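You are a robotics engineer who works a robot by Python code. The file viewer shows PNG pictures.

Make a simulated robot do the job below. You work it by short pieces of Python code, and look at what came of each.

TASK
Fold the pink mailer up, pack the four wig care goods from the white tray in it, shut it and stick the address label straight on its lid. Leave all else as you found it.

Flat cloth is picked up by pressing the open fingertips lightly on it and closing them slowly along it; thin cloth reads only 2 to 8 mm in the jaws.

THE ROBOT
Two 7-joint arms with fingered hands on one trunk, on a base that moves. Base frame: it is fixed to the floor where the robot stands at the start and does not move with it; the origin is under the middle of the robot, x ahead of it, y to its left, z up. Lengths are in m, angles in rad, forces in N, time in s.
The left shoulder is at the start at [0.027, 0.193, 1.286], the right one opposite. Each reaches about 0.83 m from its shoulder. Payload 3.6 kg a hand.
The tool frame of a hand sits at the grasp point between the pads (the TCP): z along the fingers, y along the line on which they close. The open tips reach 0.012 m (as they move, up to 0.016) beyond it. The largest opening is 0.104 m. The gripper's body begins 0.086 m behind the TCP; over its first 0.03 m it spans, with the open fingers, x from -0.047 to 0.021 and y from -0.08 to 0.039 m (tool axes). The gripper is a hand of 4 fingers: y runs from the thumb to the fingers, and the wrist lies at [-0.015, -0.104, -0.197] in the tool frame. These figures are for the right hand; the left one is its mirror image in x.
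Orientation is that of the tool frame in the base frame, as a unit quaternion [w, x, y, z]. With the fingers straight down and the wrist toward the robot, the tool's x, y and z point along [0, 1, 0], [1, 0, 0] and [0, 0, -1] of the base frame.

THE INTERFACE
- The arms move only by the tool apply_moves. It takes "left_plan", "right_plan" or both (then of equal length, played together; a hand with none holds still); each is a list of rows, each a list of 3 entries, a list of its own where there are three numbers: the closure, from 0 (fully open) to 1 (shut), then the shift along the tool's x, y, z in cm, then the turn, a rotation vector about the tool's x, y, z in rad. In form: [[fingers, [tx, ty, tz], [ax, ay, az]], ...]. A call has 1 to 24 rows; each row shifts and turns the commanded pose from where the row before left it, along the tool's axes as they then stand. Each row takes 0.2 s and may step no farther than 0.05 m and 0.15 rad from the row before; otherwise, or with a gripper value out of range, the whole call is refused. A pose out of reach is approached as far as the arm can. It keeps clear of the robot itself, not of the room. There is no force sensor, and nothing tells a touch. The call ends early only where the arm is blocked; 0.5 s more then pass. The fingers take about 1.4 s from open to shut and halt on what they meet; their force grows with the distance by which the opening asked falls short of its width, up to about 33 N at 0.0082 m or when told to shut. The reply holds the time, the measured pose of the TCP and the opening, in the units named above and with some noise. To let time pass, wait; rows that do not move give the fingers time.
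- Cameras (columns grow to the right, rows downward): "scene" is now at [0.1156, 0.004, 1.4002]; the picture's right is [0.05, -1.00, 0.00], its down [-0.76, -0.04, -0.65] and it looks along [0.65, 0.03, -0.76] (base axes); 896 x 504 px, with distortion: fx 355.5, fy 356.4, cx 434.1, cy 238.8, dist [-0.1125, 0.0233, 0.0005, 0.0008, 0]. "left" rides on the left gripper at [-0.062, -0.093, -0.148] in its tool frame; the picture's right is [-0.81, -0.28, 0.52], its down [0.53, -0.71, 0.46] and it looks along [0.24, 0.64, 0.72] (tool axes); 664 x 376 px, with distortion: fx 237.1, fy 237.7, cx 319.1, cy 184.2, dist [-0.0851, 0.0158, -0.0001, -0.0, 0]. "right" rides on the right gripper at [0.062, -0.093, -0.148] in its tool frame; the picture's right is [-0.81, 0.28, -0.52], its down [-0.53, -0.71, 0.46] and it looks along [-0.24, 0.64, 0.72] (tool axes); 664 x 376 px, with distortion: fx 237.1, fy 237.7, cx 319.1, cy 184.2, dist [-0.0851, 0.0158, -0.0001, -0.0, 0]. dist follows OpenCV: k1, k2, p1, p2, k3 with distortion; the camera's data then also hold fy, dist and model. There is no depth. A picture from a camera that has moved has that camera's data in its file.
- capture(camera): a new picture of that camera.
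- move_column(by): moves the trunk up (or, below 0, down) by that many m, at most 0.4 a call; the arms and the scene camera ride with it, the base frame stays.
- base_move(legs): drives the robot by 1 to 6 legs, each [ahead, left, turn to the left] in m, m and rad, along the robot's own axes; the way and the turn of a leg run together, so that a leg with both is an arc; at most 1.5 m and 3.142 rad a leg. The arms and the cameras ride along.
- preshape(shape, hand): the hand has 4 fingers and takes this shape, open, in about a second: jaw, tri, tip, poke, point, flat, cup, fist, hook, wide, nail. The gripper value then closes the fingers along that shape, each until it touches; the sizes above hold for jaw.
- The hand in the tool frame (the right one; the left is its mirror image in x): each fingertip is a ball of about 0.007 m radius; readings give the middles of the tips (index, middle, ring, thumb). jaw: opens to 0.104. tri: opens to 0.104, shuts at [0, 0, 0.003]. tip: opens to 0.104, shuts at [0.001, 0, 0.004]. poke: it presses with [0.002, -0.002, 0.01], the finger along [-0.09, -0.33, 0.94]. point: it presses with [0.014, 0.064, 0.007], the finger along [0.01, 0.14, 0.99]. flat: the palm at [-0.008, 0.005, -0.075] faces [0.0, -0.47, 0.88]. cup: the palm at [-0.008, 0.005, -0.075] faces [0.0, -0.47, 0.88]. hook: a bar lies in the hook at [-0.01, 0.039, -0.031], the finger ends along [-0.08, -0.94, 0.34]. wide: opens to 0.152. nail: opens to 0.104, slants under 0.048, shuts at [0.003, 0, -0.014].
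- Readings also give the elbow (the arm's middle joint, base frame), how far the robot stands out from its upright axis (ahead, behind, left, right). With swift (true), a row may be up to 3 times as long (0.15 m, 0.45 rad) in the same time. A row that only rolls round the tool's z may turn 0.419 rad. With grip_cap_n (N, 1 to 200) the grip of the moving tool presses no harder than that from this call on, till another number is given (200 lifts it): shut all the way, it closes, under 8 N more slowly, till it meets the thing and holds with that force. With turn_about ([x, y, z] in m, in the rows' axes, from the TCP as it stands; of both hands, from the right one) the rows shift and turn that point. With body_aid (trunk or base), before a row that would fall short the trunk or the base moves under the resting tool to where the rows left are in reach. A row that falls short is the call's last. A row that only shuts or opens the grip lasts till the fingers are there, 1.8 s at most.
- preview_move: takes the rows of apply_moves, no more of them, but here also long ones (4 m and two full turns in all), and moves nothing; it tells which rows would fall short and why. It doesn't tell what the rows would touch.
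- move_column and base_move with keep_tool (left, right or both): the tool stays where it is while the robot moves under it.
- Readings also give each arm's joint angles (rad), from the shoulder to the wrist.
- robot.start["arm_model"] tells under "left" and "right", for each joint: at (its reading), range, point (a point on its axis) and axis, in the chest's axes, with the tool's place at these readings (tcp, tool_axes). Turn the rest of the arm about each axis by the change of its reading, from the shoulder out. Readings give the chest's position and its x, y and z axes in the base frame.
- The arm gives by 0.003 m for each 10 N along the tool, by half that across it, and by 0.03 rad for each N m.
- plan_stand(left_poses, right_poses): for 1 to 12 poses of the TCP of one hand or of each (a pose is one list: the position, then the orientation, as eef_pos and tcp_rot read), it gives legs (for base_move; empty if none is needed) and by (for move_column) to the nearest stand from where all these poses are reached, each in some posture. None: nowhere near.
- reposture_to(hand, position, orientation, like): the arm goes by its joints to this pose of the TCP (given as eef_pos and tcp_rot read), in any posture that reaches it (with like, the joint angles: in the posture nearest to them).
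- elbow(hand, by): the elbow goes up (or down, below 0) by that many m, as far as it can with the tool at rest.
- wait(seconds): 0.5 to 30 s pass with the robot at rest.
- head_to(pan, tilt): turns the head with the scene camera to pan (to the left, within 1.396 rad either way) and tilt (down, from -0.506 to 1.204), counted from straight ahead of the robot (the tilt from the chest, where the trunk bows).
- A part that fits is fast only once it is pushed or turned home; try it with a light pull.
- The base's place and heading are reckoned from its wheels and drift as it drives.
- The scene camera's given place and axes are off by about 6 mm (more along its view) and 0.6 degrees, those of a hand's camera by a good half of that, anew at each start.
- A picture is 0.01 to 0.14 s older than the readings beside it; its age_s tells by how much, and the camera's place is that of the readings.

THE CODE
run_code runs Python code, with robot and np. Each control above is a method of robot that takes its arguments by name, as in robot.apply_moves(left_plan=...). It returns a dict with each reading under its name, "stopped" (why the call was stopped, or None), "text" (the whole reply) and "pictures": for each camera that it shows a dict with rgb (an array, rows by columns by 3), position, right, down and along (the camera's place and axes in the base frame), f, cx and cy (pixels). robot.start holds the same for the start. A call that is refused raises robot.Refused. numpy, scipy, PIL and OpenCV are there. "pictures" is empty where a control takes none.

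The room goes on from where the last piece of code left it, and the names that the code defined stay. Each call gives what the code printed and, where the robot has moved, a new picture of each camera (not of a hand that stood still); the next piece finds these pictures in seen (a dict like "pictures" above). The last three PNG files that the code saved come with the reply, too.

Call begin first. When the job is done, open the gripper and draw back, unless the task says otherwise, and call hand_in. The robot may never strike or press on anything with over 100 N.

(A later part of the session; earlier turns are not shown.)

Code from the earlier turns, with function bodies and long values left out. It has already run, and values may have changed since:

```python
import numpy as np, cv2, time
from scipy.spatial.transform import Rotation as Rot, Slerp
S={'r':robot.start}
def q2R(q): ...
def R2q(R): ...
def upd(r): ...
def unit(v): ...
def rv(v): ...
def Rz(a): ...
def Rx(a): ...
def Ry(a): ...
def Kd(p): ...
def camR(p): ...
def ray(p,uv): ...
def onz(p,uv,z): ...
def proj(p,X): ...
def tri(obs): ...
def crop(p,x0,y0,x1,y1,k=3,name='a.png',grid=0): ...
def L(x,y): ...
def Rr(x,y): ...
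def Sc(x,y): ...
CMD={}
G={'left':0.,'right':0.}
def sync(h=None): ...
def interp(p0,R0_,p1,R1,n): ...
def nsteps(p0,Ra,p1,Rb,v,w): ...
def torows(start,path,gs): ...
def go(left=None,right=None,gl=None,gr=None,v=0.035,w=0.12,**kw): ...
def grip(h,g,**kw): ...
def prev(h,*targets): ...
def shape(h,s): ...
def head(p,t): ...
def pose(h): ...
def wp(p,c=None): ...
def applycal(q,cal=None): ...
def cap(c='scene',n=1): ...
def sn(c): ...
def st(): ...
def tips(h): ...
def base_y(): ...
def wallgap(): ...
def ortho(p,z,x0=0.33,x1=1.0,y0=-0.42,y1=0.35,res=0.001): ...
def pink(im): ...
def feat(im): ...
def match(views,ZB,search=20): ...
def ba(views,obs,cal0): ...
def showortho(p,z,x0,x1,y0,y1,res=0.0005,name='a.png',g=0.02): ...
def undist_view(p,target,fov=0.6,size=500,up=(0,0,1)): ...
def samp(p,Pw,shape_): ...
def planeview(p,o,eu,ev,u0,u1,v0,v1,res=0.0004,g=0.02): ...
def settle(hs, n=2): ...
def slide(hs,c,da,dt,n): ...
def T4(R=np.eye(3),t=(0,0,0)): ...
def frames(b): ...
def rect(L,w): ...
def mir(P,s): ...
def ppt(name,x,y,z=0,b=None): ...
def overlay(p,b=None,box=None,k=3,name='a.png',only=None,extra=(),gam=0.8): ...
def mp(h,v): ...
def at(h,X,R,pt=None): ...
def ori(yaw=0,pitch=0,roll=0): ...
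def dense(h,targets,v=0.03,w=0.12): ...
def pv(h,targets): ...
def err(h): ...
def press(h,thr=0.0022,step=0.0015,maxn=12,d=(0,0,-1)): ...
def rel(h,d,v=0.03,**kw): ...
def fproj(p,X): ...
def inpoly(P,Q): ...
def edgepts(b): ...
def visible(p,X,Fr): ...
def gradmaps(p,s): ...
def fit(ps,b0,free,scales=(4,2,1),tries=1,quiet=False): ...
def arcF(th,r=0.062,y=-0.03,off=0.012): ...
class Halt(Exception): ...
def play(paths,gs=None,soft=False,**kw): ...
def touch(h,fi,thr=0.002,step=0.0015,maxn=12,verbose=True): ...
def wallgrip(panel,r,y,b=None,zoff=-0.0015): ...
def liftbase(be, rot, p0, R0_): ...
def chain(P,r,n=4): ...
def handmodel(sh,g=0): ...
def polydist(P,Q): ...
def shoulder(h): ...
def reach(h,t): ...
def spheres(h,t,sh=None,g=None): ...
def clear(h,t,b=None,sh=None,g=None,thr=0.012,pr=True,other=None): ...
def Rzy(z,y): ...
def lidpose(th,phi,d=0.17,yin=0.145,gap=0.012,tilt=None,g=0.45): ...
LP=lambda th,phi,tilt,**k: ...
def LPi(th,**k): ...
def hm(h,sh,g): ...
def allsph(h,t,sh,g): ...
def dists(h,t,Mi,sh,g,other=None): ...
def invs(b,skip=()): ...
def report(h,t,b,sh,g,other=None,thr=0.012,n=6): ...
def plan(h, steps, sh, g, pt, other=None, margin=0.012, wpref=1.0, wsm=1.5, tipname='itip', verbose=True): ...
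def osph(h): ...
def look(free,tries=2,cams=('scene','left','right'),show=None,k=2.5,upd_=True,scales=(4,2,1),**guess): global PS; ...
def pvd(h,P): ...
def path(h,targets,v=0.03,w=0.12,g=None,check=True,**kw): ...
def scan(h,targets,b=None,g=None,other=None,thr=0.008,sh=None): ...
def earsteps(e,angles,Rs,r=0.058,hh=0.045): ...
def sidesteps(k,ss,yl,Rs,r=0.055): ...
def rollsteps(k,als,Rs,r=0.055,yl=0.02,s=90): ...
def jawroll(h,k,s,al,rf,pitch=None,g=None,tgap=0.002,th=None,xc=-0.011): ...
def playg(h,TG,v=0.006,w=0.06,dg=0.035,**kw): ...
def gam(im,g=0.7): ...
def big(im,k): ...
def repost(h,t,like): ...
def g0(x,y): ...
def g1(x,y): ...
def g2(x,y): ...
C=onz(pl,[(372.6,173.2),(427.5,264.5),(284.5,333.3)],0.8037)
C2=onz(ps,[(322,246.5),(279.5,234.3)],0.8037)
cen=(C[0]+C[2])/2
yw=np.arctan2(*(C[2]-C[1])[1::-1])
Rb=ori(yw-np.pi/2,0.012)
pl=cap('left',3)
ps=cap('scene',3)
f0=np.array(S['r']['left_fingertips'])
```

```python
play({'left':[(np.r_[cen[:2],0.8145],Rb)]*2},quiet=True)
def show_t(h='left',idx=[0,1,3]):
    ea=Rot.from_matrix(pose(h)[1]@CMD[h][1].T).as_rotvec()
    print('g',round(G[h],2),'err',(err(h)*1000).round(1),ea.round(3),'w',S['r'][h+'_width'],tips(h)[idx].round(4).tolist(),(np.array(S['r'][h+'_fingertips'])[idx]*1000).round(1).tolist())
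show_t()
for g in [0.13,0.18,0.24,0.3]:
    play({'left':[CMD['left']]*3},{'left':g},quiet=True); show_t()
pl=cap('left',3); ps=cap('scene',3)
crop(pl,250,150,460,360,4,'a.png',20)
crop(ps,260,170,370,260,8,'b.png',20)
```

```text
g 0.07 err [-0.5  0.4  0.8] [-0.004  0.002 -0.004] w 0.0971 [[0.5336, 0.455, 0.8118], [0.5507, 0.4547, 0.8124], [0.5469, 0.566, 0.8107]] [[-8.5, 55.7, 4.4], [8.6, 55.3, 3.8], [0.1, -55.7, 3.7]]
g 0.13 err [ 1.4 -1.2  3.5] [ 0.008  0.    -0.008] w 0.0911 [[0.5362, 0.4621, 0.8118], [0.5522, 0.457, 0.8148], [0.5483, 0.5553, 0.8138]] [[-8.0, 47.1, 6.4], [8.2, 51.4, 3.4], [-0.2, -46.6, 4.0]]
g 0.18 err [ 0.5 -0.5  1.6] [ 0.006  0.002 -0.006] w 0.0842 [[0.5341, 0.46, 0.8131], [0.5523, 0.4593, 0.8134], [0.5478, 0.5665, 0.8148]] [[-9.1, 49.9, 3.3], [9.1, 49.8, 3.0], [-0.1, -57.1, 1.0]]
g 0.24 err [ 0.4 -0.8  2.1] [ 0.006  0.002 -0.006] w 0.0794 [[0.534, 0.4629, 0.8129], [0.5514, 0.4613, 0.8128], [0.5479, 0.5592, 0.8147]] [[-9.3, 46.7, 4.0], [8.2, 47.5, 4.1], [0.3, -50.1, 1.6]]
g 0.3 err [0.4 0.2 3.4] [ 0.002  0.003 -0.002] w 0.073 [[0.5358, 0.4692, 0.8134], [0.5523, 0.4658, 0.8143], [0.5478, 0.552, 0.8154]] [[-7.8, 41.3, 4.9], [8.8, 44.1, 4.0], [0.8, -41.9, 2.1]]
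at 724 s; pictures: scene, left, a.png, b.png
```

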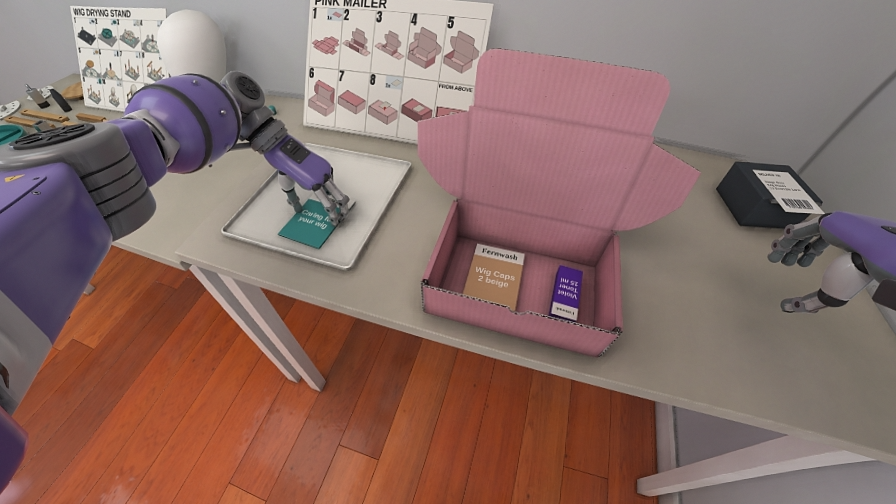

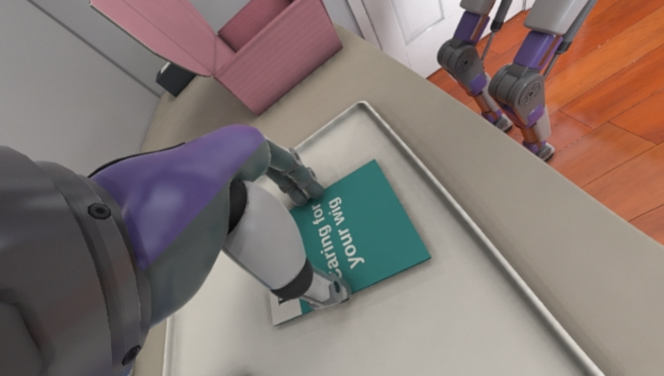

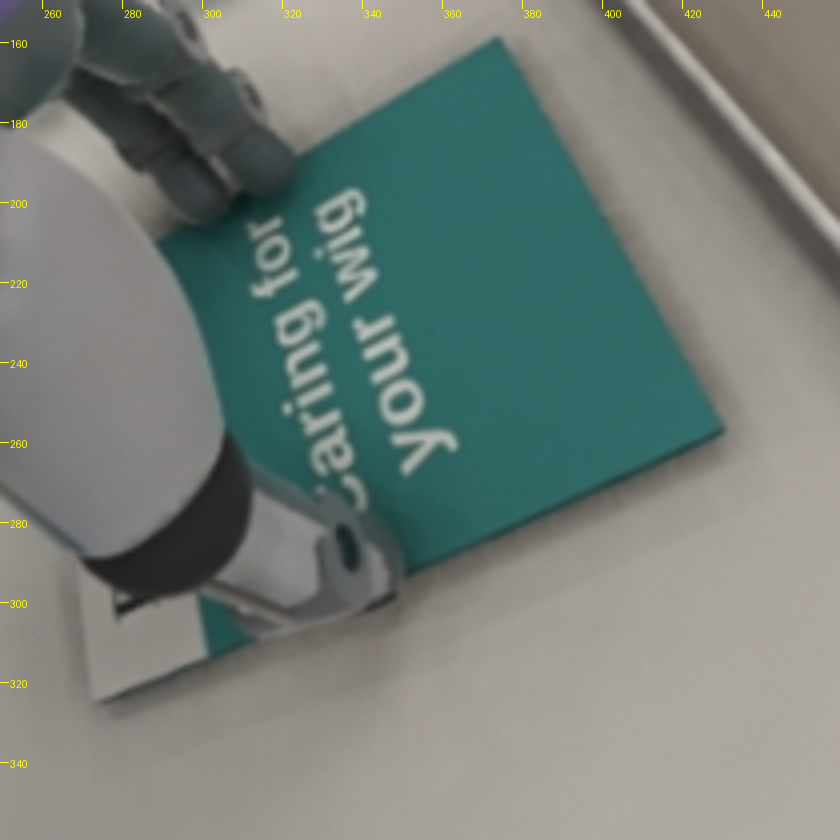

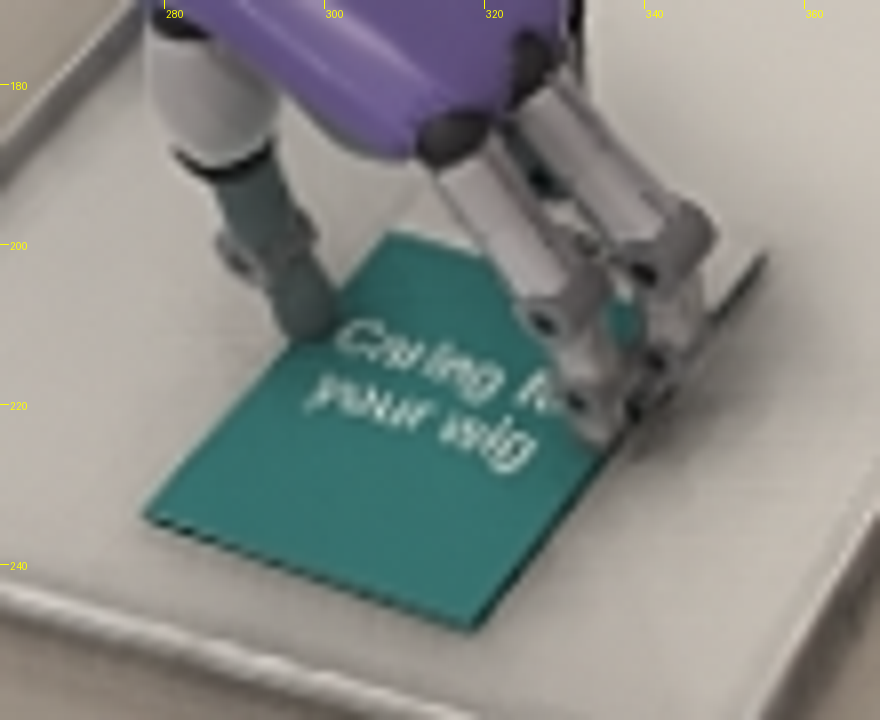

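```python
rel('left',(0,0,0.012),v=0.004)
grip('left',0.5)
pl=cap('left',3); ps=cap('scene',3)
crop(pl,250,80,520,360,3,'a.png',20)
crop(ps,210,130,420,280,4,'b.png',20)
```

```text
left at [0.5443 0.51   0.8264] err mm [-0.6  0.  -0.1] rot [ 0.005  0.005 -0.004] w 0.0726
left at [0.5445 0.5096 0.8263] err mm [-0.4 -0.4 -0.2] rot [ 0.003  0.005 -0.004] w 0.0505
at 726 s; pictures: scene, left, a.png, b.png
```

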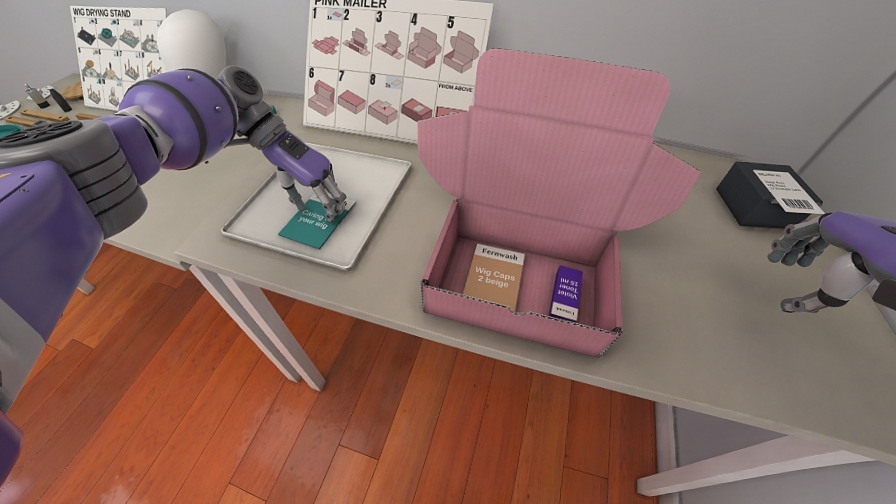

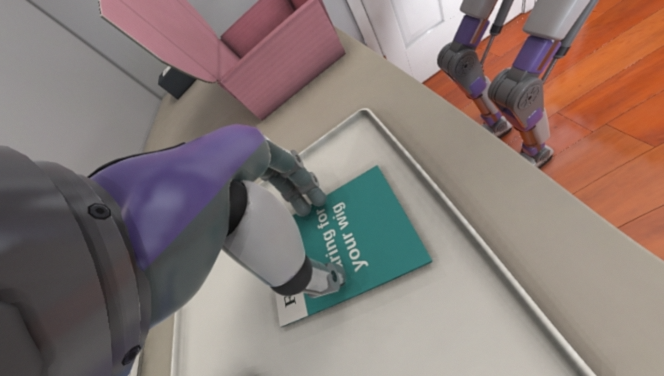

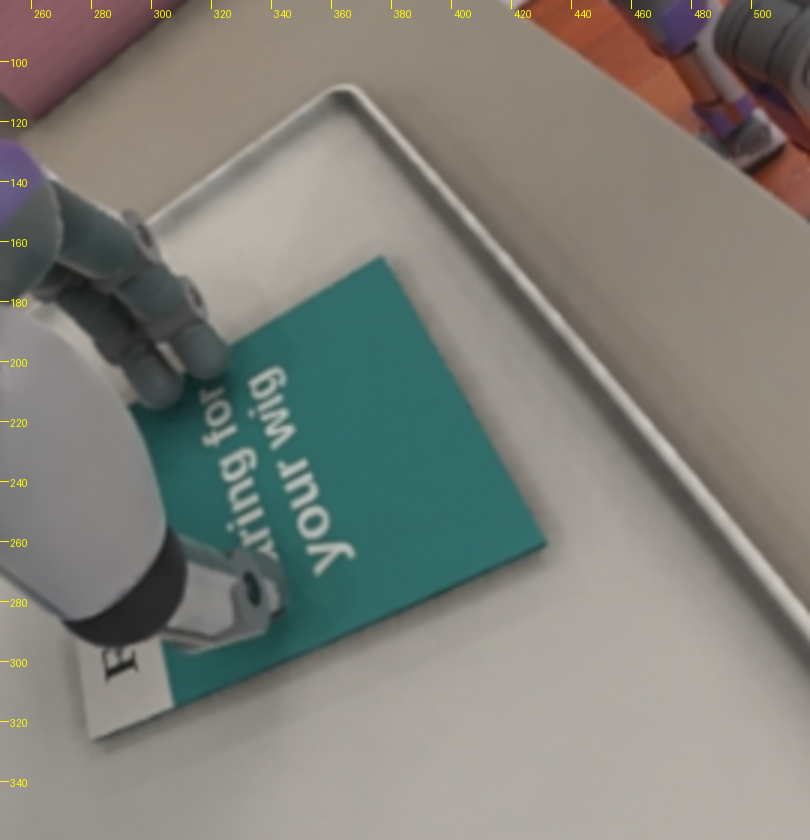

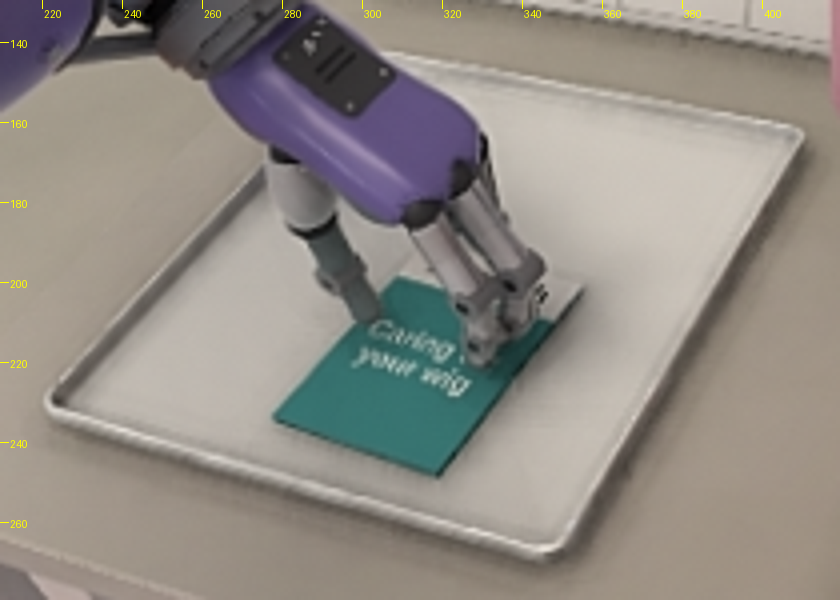

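```python
C=onz(pl,[(376.8,164.8),(431.2,260.3),(280.3,325.5)],0.8037); print(C)
cen=(C[0]+C[2])/2; yw=np.arctan2(*(C[2]-C[1])[1::-1]); print(cen,yw)
print('rim',onz(pl,[(400,142),(500,270)],0.809), onz(pl,[(400,149),(500,279)],0.8007))
TR0=onz(ps,[(221.5,230.5),(345,267.5),(409.5,162)],0.809); print(TR0)
Rb=ori(yw-np.pi/2,0.012)
t=(np.r_[cen[0]+0.046,cen[1],0.826],Rb); print(reach('left',t))
path('left',[t],v=0.02)
path('left',[(np.r_[t[0][:2],0.8195],Rb)],v=0.004)
press('left',thr=0.0014,step=0.001)
show_t()
rel('left',(-0.018,0,0),v=0.004); show_t()
pl=cap('left',2); ps=cap('scene',2)
crop(pl,250,80,520,360,3,'a.png',20)
crop(ps,210,130,420,280,4,'b.png',20)
```

```text
[[0.4783 0.4734 0.8037]
 [0.4851 0.5628 0.8037]
 [0.6084 0.5531 0.8037]]
[0.5434 0.5133 0.8037] -0.07809252594202334
rim [[0.4519 0.4713 0.809 ]
 [0.457  0.5865 0.809 ]] [[0.4543 0.4709 0.8007]
 [0.4587 0.5895 0.8007]]
[[0.4578 0.664  0.809 ]
 [0.4522 0.4064 0.809 ]
 [0.7392 0.401  0.809 ]]
0.6259882544290366
left PREVIEW left hand would fall short: row 2, 3 (row 2: the arm is stretched; short by 0.01 m and 0.0 rad; the last pose is in reach with the trunk moved by -0.1 m; with body_aid the robot looks for a place from which the rows are in reach) | reach [0.6  0.61 0.63]
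Traceback (most recent call last):
  File "code119", line 8, in <module>
    path('left',[t],v=0.02)
    ~~~~^^^^^^^^^^^^^^^^^^^
Halt
at 726 s; pictures: scene
```

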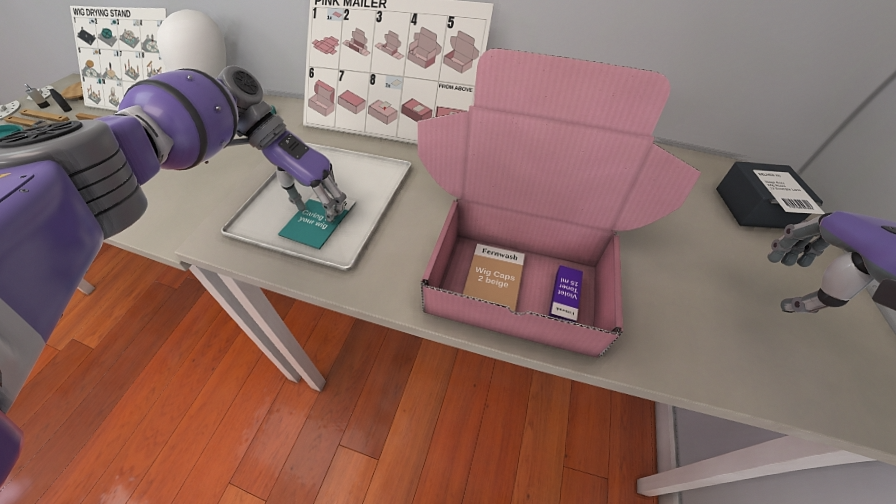

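```python
rel('left',(0,0,0.02),v=0.01)
Rb=ori(yw,-0.03)
far=cen+0.048*np.array([np.cos(yw),np.sin(yw),0])
t=(np.r_[far[:2],0.84],Rb); print(reach('left',t))
path('left',[t],v=0.02,g=0.9)
upd(robot.wait(seconds=0.8)); show_t()
path('left',[(np.r_[t[0][:2],0.8205],Rb)],v=0.005)
press('left',thr=0.0014,step=0.001)
show_t()
rel('left',(-0.018,0,0),v=0.004); show_t()
pl=cap('left',2); ps=cap('scene',2)
crop(ps,210,130,420,280,4,'b.png',20)
```

```text
left at [0.5441 0.5115 0.8479] err mm [-0.8  1.5  1.4] rot [ 0.005  0.005 -0.004] w 0.0505
0.4817310184612704
left at [0.5899 0.5106 0.8398] err mm [-1.3  1.1 -0.2] rot [ 0.002  0.002 -0.002] w 0.0107
g 0.9 err [-1.3  1.3 -0.3] [ 0.004  0.003 -0.004] w 0.0107 [[0.6016, 0.5007, 0.8347], [0.6026, 0.5187, 0.8354], [0.577, 0.5118, 0.837]] [[-9.1, 12.7, 4.5], [8.9, 12.2, 3.9], [0.0, -12.8, 3.1]]
left at [0.5921 0.5103 0.8202] err mm [ 0.9  0.8 -0.3] rot [ 0.004  0.003 -0.004] w 0.0107
left press cmd [0.5912 0.5095 0.8185] err [0.1 0.2 1.9] tips z [0.8157 0.8162 0.8761 0.8177] n 2
g 0.9 err [0.1 0.2 1.9] [ 0.001 -0.    -0.004] w 0.0113 [[0.6015, 0.4996, 0.8157], [0.6041, 0.5176, 0.8162], [0.5785, 0.5108, 0.8177]] [[-9.3, 11.1, 4.4], [8.9, 12.2, 3.9], [0.0, -12.8, 3.1]]
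left at [0.5724 0.5095 0.8206] err mm [-0.8 -0.   2.1] rot [-0.004  0.001 -0.002] w 0.0116
g 0.9 err [-0.8 -0.   2.1] [-0.004  0.001 -0.002] w 0.0116 [[0.5842, 0.4998, 0.8163], [0.5852, 0.5174, 0.8163], [0.5596, 0.5105, 0.8179]] [[-8.7, 12.6, 4.0], [8.9, 12.2, 3.9], [0.0, -12.8, 3.1]]
at 734 s; pictures: scene, left, b.png
```

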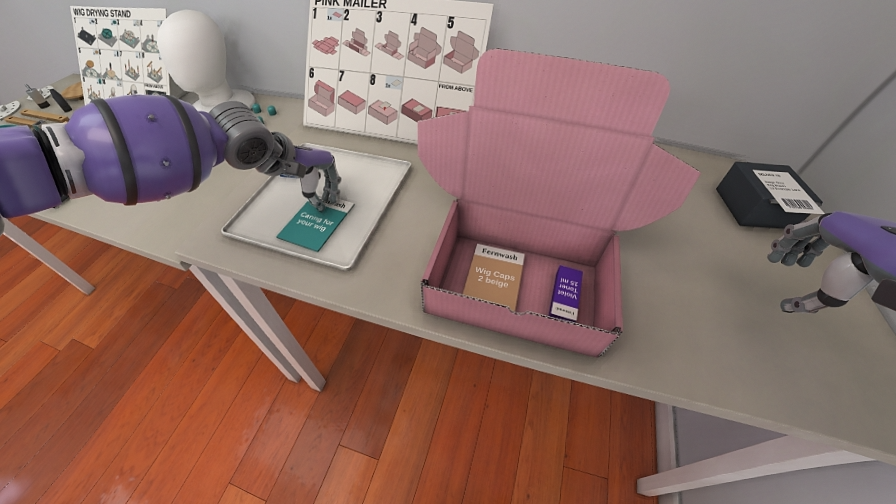

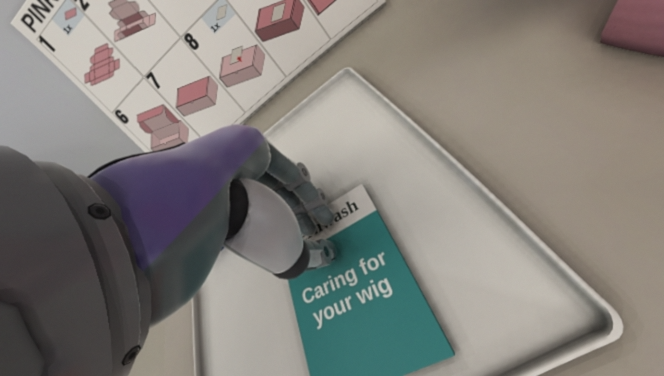

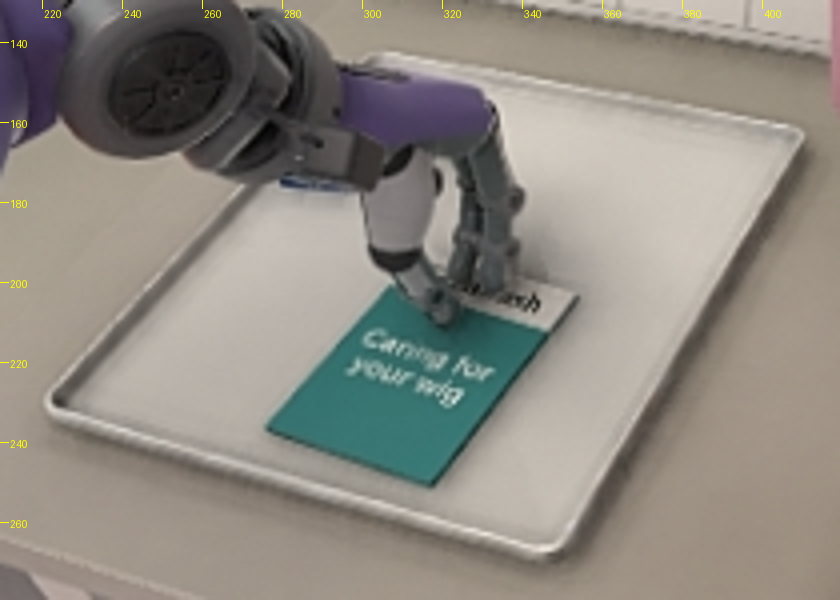

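```python
rel('left',(0,0,0.03),v=0.01)
shape('left','point')
upd(robot.wait(seconds=0.5))
ftp=np.array(S['r']['left_fingertips']); print(ftp)
def tipat(h,X,R,i=0):
    return (np.array(X,float)-R@np.array(S['r'][h+'_fingertips'])[i],R)
def probe(h,X,R,i=0,z0=0.8165,z1=0.805,step=0.001,up=0.84):
    f0=np.array(S['r'][h+'_fingertips'])[i]
    path(h,[(np.r_[X[:2],up]-R@f0,R)],v=0.02,quiet=True)
    path(h,[(np.r_[X[:2],z0]-R@f0,R)],v=0.008,quiet=True)
    out=[]
    for z in np.arange(z0,z1,-step):
        play({h:[(np.r_[X[:2],z]-R@f0,R)]*2},quiet=True)
        tz=tips(h)[i,2]; out.append((round(z,4),round(tz,4)))
        if tz-z>0.0024: break
    print([(float(a),float(b)) for a,b in out], 'others',tips(h)[:,2].round(3))
    path(h,[(np.r_[X[:2],up]-R@f0,R)],v=0.01,quiet=True)
for pt in [0.0,0.25,0.5]:
    print(pt); probe('left',np.array([0.635,0.51]),ori(0,pt),z0=0.8135)
```

```text
left at [0.5729 0.5097 0.8474] err mm [-0.3  0.1 -1.1] rot [-0.002  0.005 -0.002] w 0.0112
[[-0.0142  0.0635 -0.0002]
 [ 0.01   -0.007  -0.0572]
 [ 0.0244 -0.0101 -0.0625]
 [-0.018   0.0308 -0.027 ]]
0.0
[(0.8135, 0.813), (0.8125, 0.8127), (0.8115, 0.8124), (0.8105, 0.8116), (0.8095, 0.8101), (0.8085, 0.8104), (0.8075, 0.8105)] others [0.811 0.867 0.873 0.838]
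0.25
[(0.8135, 0.8135), (0.8125, 0.8113), (0.8115, 0.812), (0.8105, 0.811), (0.8095, 0.8096), (0.8085, 0.8091), (0.8075, 0.8088), (0.8065, 0.8094)] others [0.809 0.848 0.852 0.828]
0.5
[(0.8135, 0.8164)] others [0.816 0.833 0.836 0.827]
at 756 s; pictures: scene, left
```

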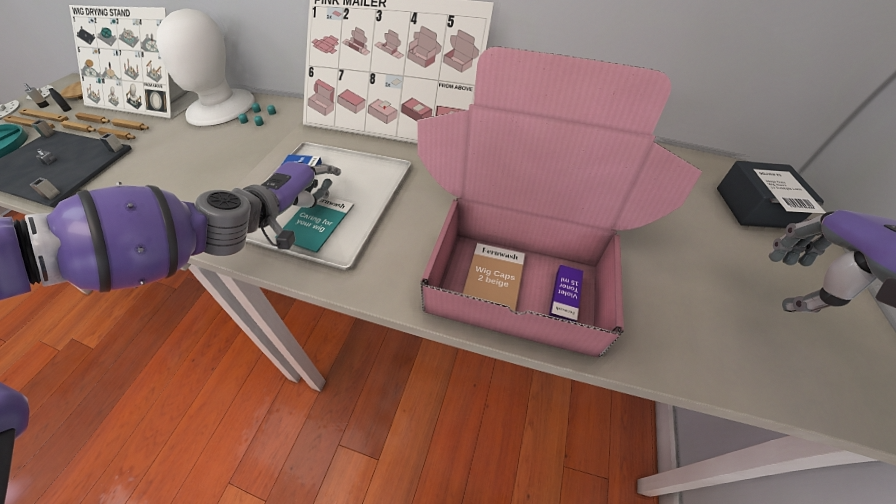

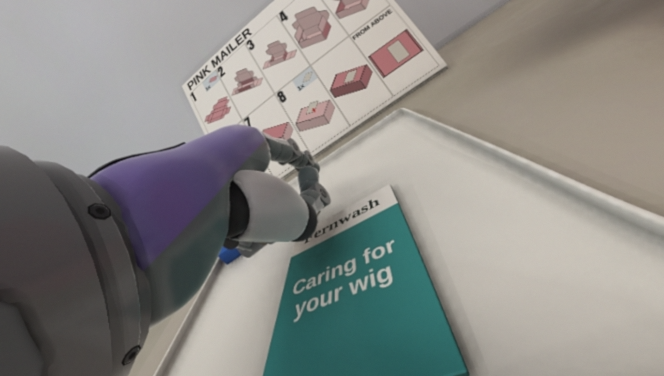

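```python
path('left',[(np.array([0.56,0.51,0.86]),ori(-0.08,0))],v=0.02)
shape('left','wide')
for g in [0.0,0.1,0.16,0.22]:
    play({'left':[CMD['left']]*2},{'left':g},quiet=True); upd(robot.wait(seconds=0.7))
    print(g,S['r']['left_width'],np.round(np.array(S['r']['left_fingertips'])*1000,1).tolist())
    if g==0.16:
        pl=cap('left',2); ps=cap('scene',2)
crop(pl,200,100,520,376,3,'a.png',20)
crop(ps,210,100,420,280,4,'b.png',20)
```

```text
left at [0.561  0.5112 0.8593] err mm [ 1.   1.2 -0.7] rot [ 0.002  0.004 -0.003] w 0.0002
0.0 0.1519 [[-6.0, 82.3, -15.0], [10.9, 83.0, -12.9], [27.7, 84.2, -17.0], [-0.1, -84.0, -14.9]]
0.1 0.1372 [[-5.4, 75.2, -8.7], [10.0, 75.7, -6.3], [27.5, 75.4, -10.5], [-0.2, -76.0, -7.4]]
0.16 0.1279 [[-5.7, 70.6, -5.2], [10.4, 71.3, -2.9], [27.9, 71.0, -7.2], [0.1, -70.1, -5.1]]
0.22 0.1202 [[-5.8, 65.8, -2.2], [11.3, 67.0, -0.1], [28.0, 66.4, -3.8], [-0.1, -66.7, -3.0]]
at 766 s; pictures: scene, left, a.png, b.png
```

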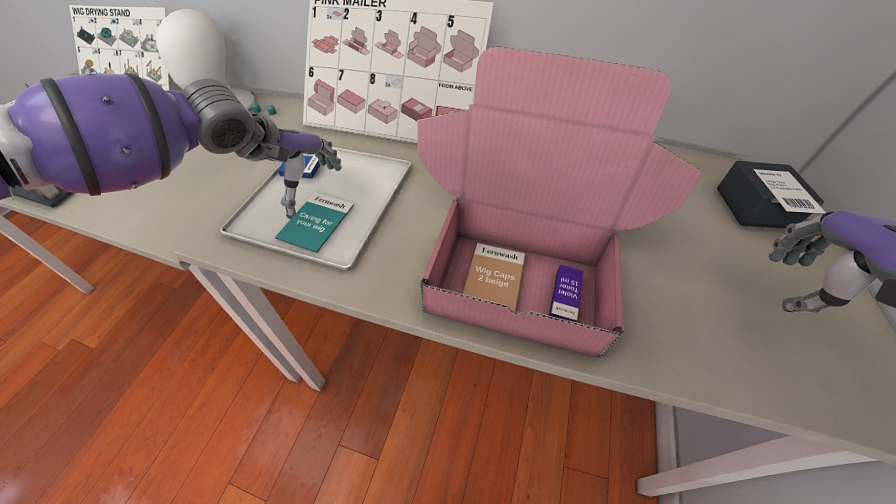

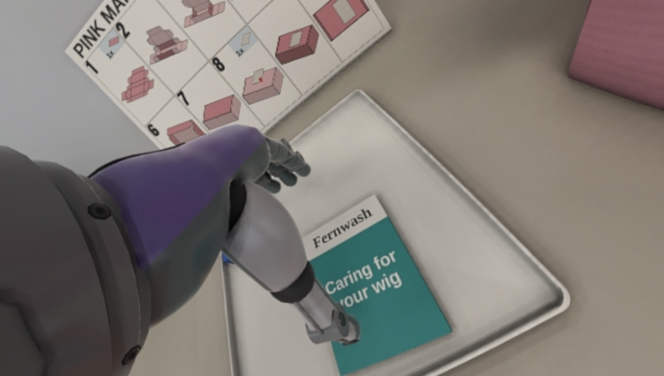

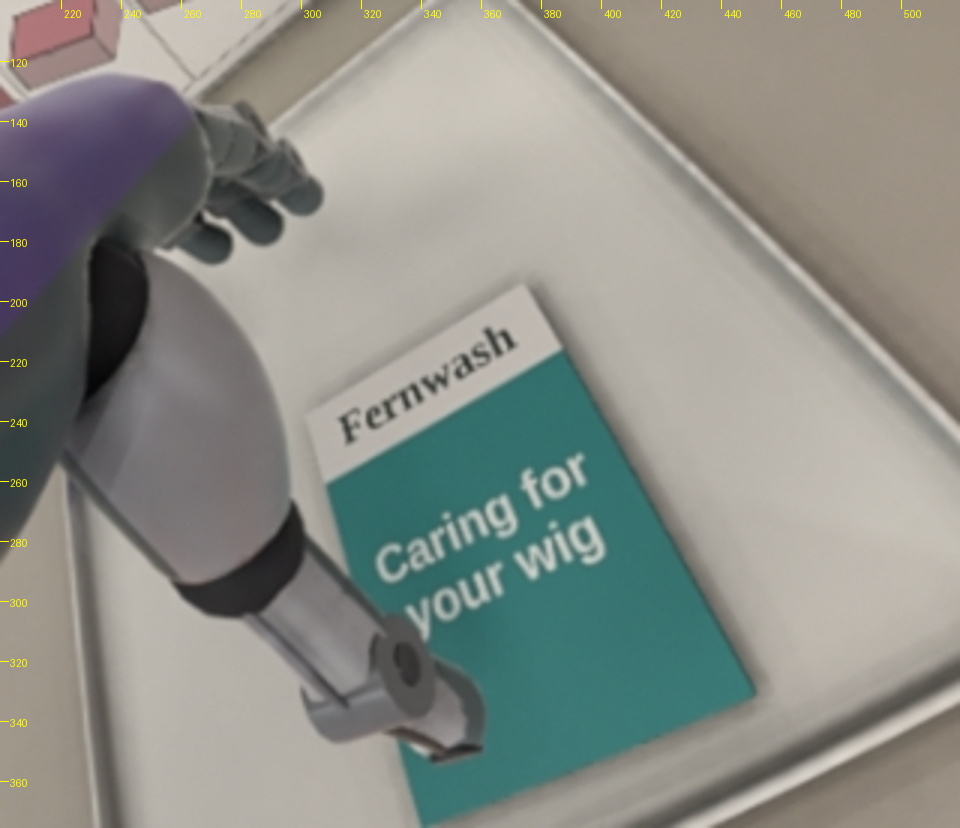

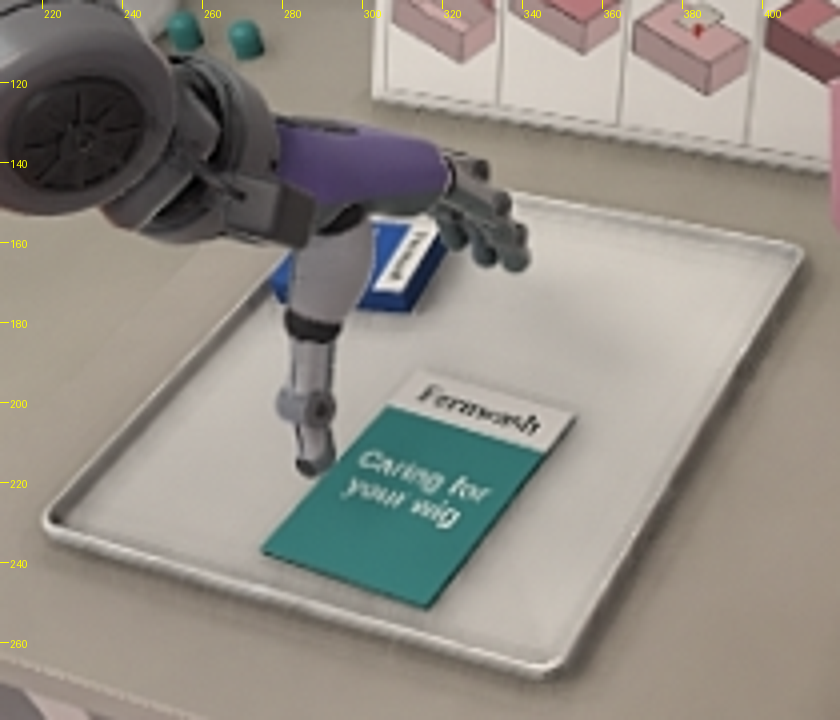

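```python
def bookpose(p,uv,z=0.8037):
    C=onz(p,uv,z); print(C.round(4).tolist()); return C
C=bookpose(pl,[(374.3,194),(451.3,330.3),(301,238)])
cen=(C[1]+C[2])/2; yw=np.arctan2(*(C[0]-C[1])[1::-1]); print(cen,yw)
shape('left','point'); upd(robot.wait(seconds=0.5))
R=ori(yw,0.25); X=cen+0.035*np.array([np.cos(yw),np.sin(yw),0])
path('left',[tipat('left',np.r_[X[:2],0.83],R),tipat('left',np.r_[X[:2],0.815],R)],v=0.012)
press('left',thr=0.0018,step=0.001)
rel('left',(0.032,0,0),v=0.005); show_t(idx=[0])
rel('left',(0,0,0.035),v=0.012)
shape('left','wide')
path('left',[(np.array([0.57,0.51,0.85]),ori(-0.08,0))],v=0.02,g=0.08)
upd(robot.wait(seconds=0.5))
pl=cap('left',3); ps=cap('scene',2)
crop(pl,200,100,520,376,3,'a.png',20)
crop(ps,210,100,420,280,4,'b.png',20)
```

```text
[[0.5926, 0.4615, 0.8037], [0.4688, 0.4704, 0.8037], [0.5998, 0.5513, 0.8037]]
[0.5343 0.5109 0.8037] -0.07181580256910113
left at [0.5114 0.528  0.7996] err mm [0.9 1.6 0.4] rot [ 0.005  0.007 -0.004] w 0.0958
left press cmd [0.5105 0.5264 0.7952] err [0.6 1.7 2.2] tips z [0.8129 0.8526 0.8561 0.8305] n 4
left at [0.5425 0.5265 0.7961] err mm [-0.   0.1  0.9] rot [ 0.001  0.005 -0.004] w 0.096
g 0.0 err [-0.   0.1  0.9] [ 0.001  0.005 -0.004] w 0.096 [[0.6016, 0.5085, 0.812]] [[-13.5, 62.4, -0.8]]
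left at [0.5432 0.5273 0.8296] err mm [ 0.7  0.9 -0.6] rot [ 0.003  0.006 -0.004] w 0.096
left at [0.572  0.5101 0.8513] err mm [2.  0.1 1.3] rot [-0.002  0.01  -0.002] w 0.1415
at 778 s; pictures: scene, left, a.png, b.png
```

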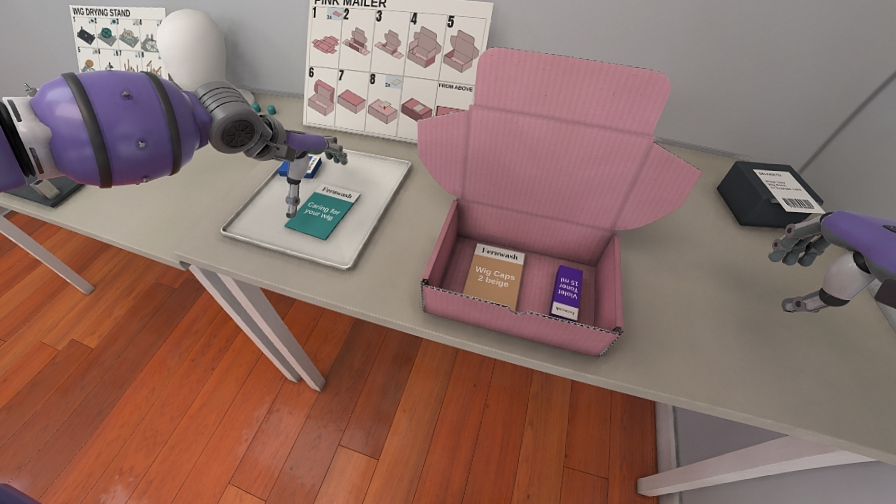

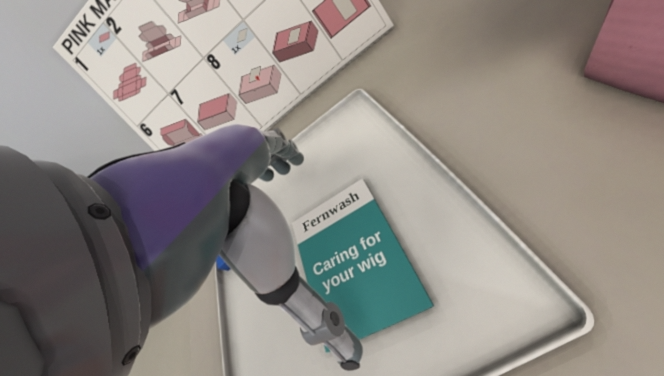

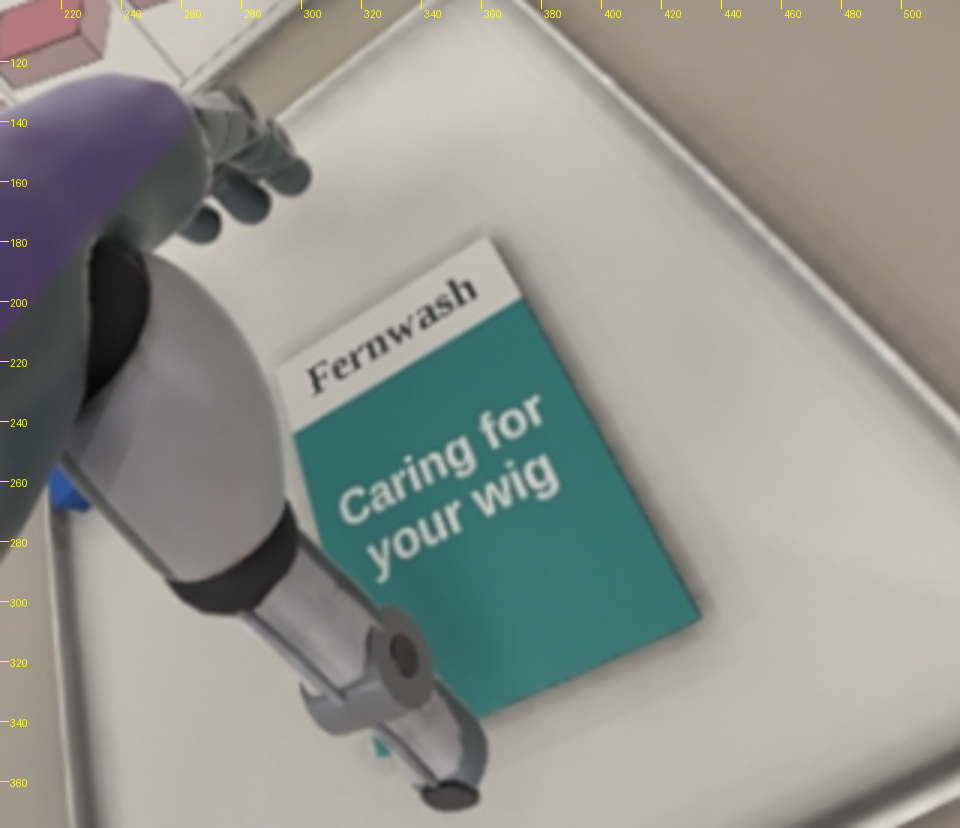

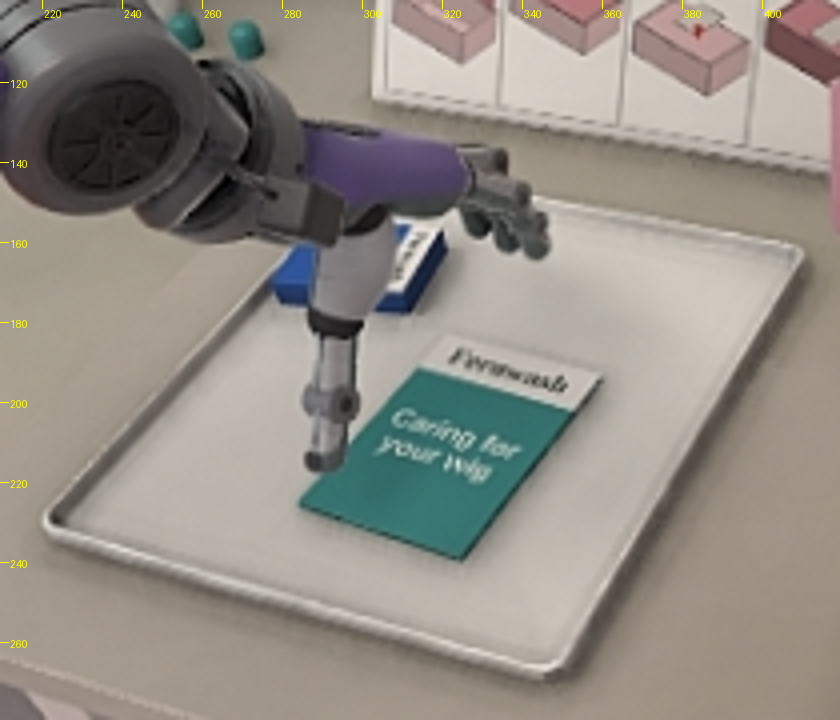

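```python
C=bookpose(pl,[(362,177.7),(433,305.3),(291.3,221.7),(325.3,351.7)])
cen=C.mean(0); yw=np.arctan2(*(C[0]-C[1]+C[2]-C[3])[1::-1]); print(cen,yw)
grip('left',0.145); upd(robot.wait(seconds=0.8))
f=np.array(S['r']['left_fingertips']); print(f)
# level index, middle, thumb
n=np.cross(f[1]-f[3],f[0]-f[3]); n=unit(n*np.sign(n[2])); yv=unit((f[0]+f[1])/2-f[3])
A=np.array([np.cross(yv,n),yv,n]).T
Rb=ori(yw,0)@A.T
mid=((f[0]+f[1])/2+f[3])/2
print(n,yv,(f-mid)@Rb.T)
def bt(z): return (np.r_[cen[:2],z]-Rb@mid,Rb)
path('left',[bt(0.83),bt(0.8145)],v=0.008); settle(['left'],2) if False else None
show_t()
for z in np.arange(0.8125,0.806,-0.001):
    play({'left':[bt(z)]*2},quiet=True)
    print(round(z,4),end=' '); show_t()
    if tips('left')[[0,1,3],2].mean()-z>0.0018: break
pl=cap('left',3); ps=cap('scene',2)
crop(pl,200,100,520,376,3,'a.png',20)
crop(ps,260,150,390,260,7,'b.png',20)
```

```text
[[0.6227, 0.4614, 0.8037], [0.4978, 0.4704, 0.8037], [0.63, 0.551, 0.8037], [0.5047, 0.5602, 0.8037]]
[0.5638 0.5107 0.8037] -0.0724392970192925
left at [0.5716 0.5106 0.8514] err mm [1.6 0.6 1.4] rot [-0.003  0.005 -0.002] w 0.1293
[[-0.0054  0.0707 -0.0052]
 [ 0.0112  0.0727 -0.0048]
 [ 0.0262  0.0725 -0.0081]
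 [ 0.0004 -0.0719 -0.0068]]
[-0.0226 -0.0121  0.9997] [0.0174 0.9998 0.0125] [[ 0.0699 -0.0134  0.    ]
 [ 0.0734  0.003   0.    ]
 [ 0.0745  0.0179  0.0036]
 [-0.0716  0.0052  0.    ]]
left at [0.5648 0.51   0.8103] err mm [1.  0.8 1.7] rot [0.    0.007 0.   ] w 0.1292
g 0.14 err [1.  0.8 1.7] [0.    0.007 0.   ] w 0.1292 [[0.6347, 0.4981, 0.8157], [0.6382, 0.5145, 0.8157], [0.4932, 0.5167, 0.8168]] [[-5.4, 70.7, -5.2], [11.2, 72.7, -4.8], [0.4, -71.9, -6.8]]
0.8125 g 0.14 err [0.4 0.1 1.7] [ 0.     0.007 -0.003] w 0.1292 [[0.6341, 0.4973, 0.8137], [0.6376, 0.5136, 0.8137], [0.4926, 0.5162, 0.8148]] [[-5.4, 70.7, -5.2], [11.2, 72.7, -4.8], [0.4, -71.9, -6.8]]
0.8115 g 0.14 err [1.  0.3 1.2] [0.001 0.006 0.   ] w 0.1293 [[0.6348, 0.4977, 0.8123], [0.6382, 0.514, 0.8123], [0.4933, 0.5163, 0.8131]] [[-5.4, 70.7, -5.2], [11.2, 72.7, -4.8], [0.4, -71.9, -6.8]]
0.8105 g 0.14 err [-0.1  0.3  1.6] [0.001 0.006 0.   ] w 0.1293 [[0.6336, 0.4977, 0.8117], [0.6377, 0.514, 0.8106], [0.4921, 0.5163, 0.8125]] [[-5.4, 70.7, -5.2], [11.2, 73.3, -3.7], [0.4, -71.9, -6.8]]
0.8095 g 0.14 err [0.2 0.  2.2] [ 0.001  0.003 -0.003] w 0.1299 [[0.6339, 0.4972, 0.8115], [0.6373, 0.5134, 0.8115], [0.4905, 0.5162, 0.8112]] [[-5.4, 70.7, -5.2], [11.0, 72.6, -4.8], [0.2, -73.8, -6.1]]
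at 784 s; pictures: scene, left, a.png, b.png
```

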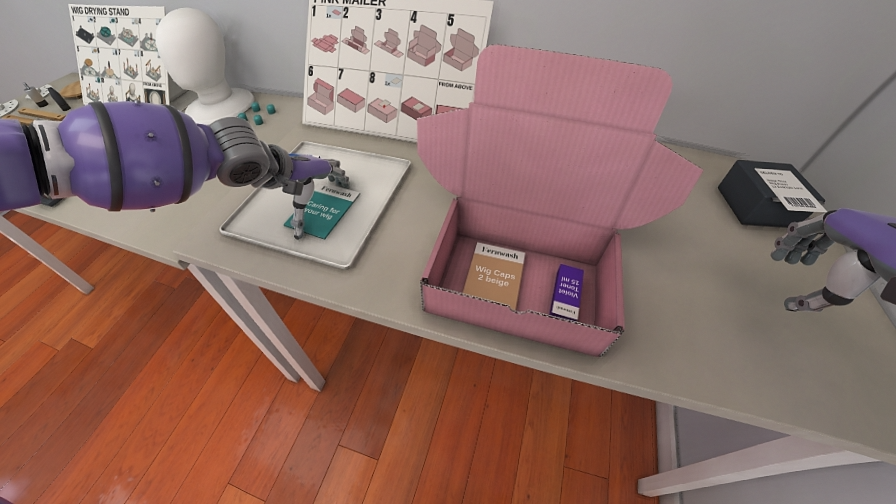

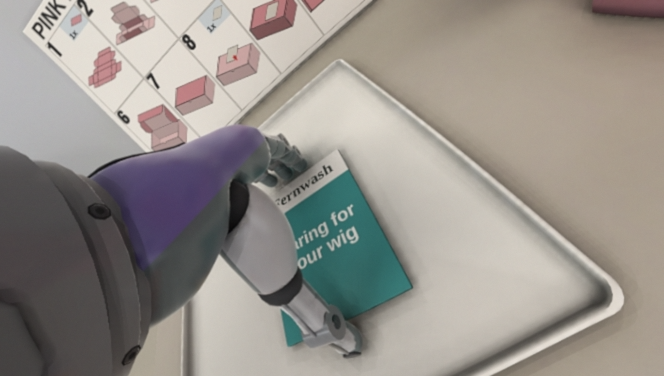

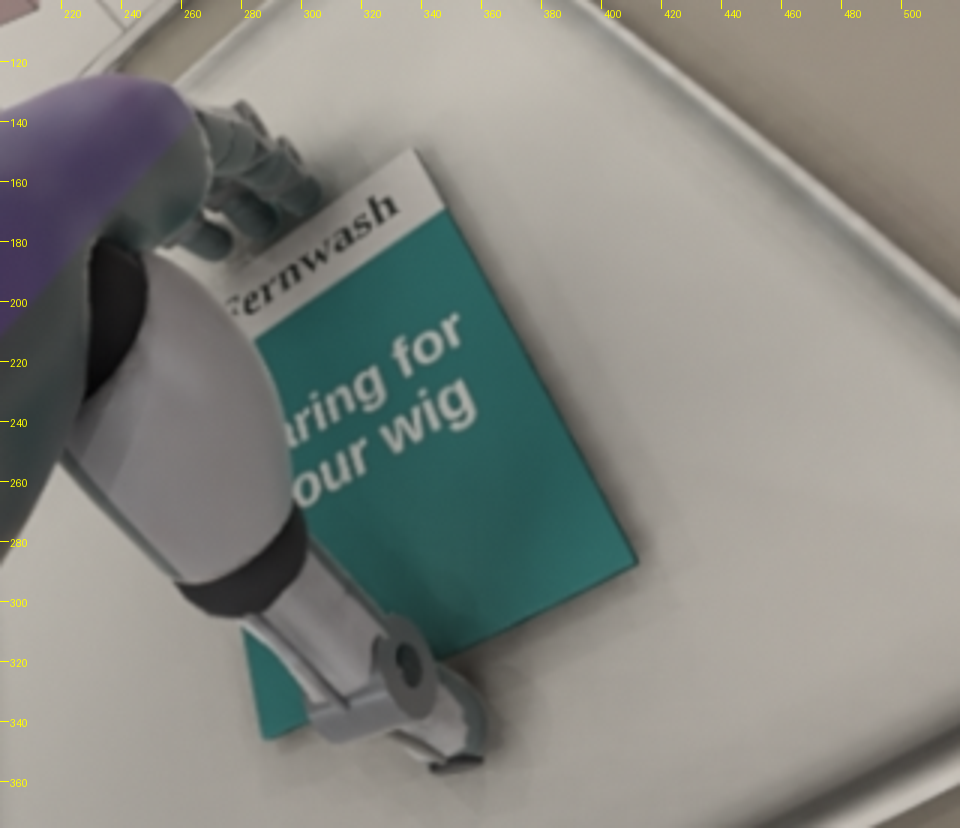

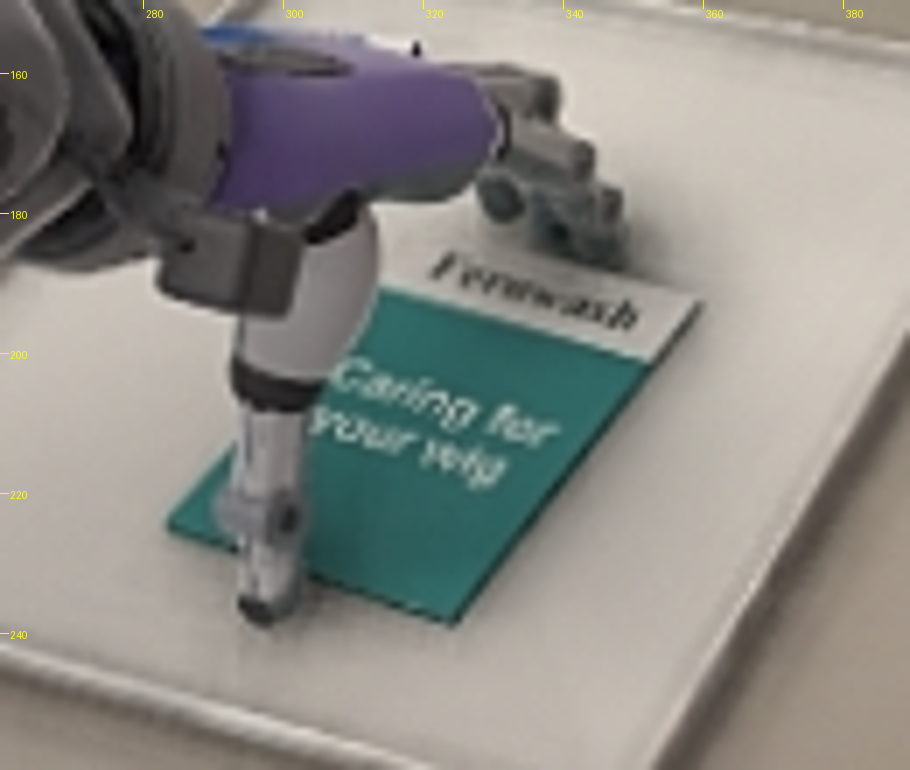

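```python
play({'left':[bt(0.8102)]*2},quiet=True)
play({'left':[CMD['left']]},{'left':1.0},quiet=True,grip_cap_n=5); show_t()
upd(robot.wait(seconds=0.6)); show_t()
pl=cap('left',2); ps=cap('scene',2)
crop(pl,200,100,520,376,3,'a.png',20)
crop(ps,260,150,390,260,7,'b.png',20)
```

```text
left at [0.5655 0.5094 0.809 ] err mm [1.6 0.2 4.7] rot [-0.002 -0.007 -0.003] w 0.1194
g 1.0 err [1.6 0.2 4.7] [-0.002 -0.007 -0.003] w 0.1194 [[0.6291, 0.4975, 0.8093], [0.6368, 0.5144, 0.8115], [0.4965, 0.5154, 0.8118]] [[-5.9, 64.5, 0.8], [11.6, 70.6, -0.9], [-0.3, -69.2, -4.1]]
g 1.0 err [2.2 0.2 4.4] [-0.002 -0.018 -0.003] w 0.1215 [[0.6306, 0.4969, 0.8114], [0.6354, 0.5137, 0.8098], [0.4945, 0.5154, 0.8119]] [[-6.4, 65.4, -0.9], [10.7, 68.6, 1.2], [-0.6, -71.7, -5.4]]
at 787 s; pictures: scene, left, a.png, b.png
```

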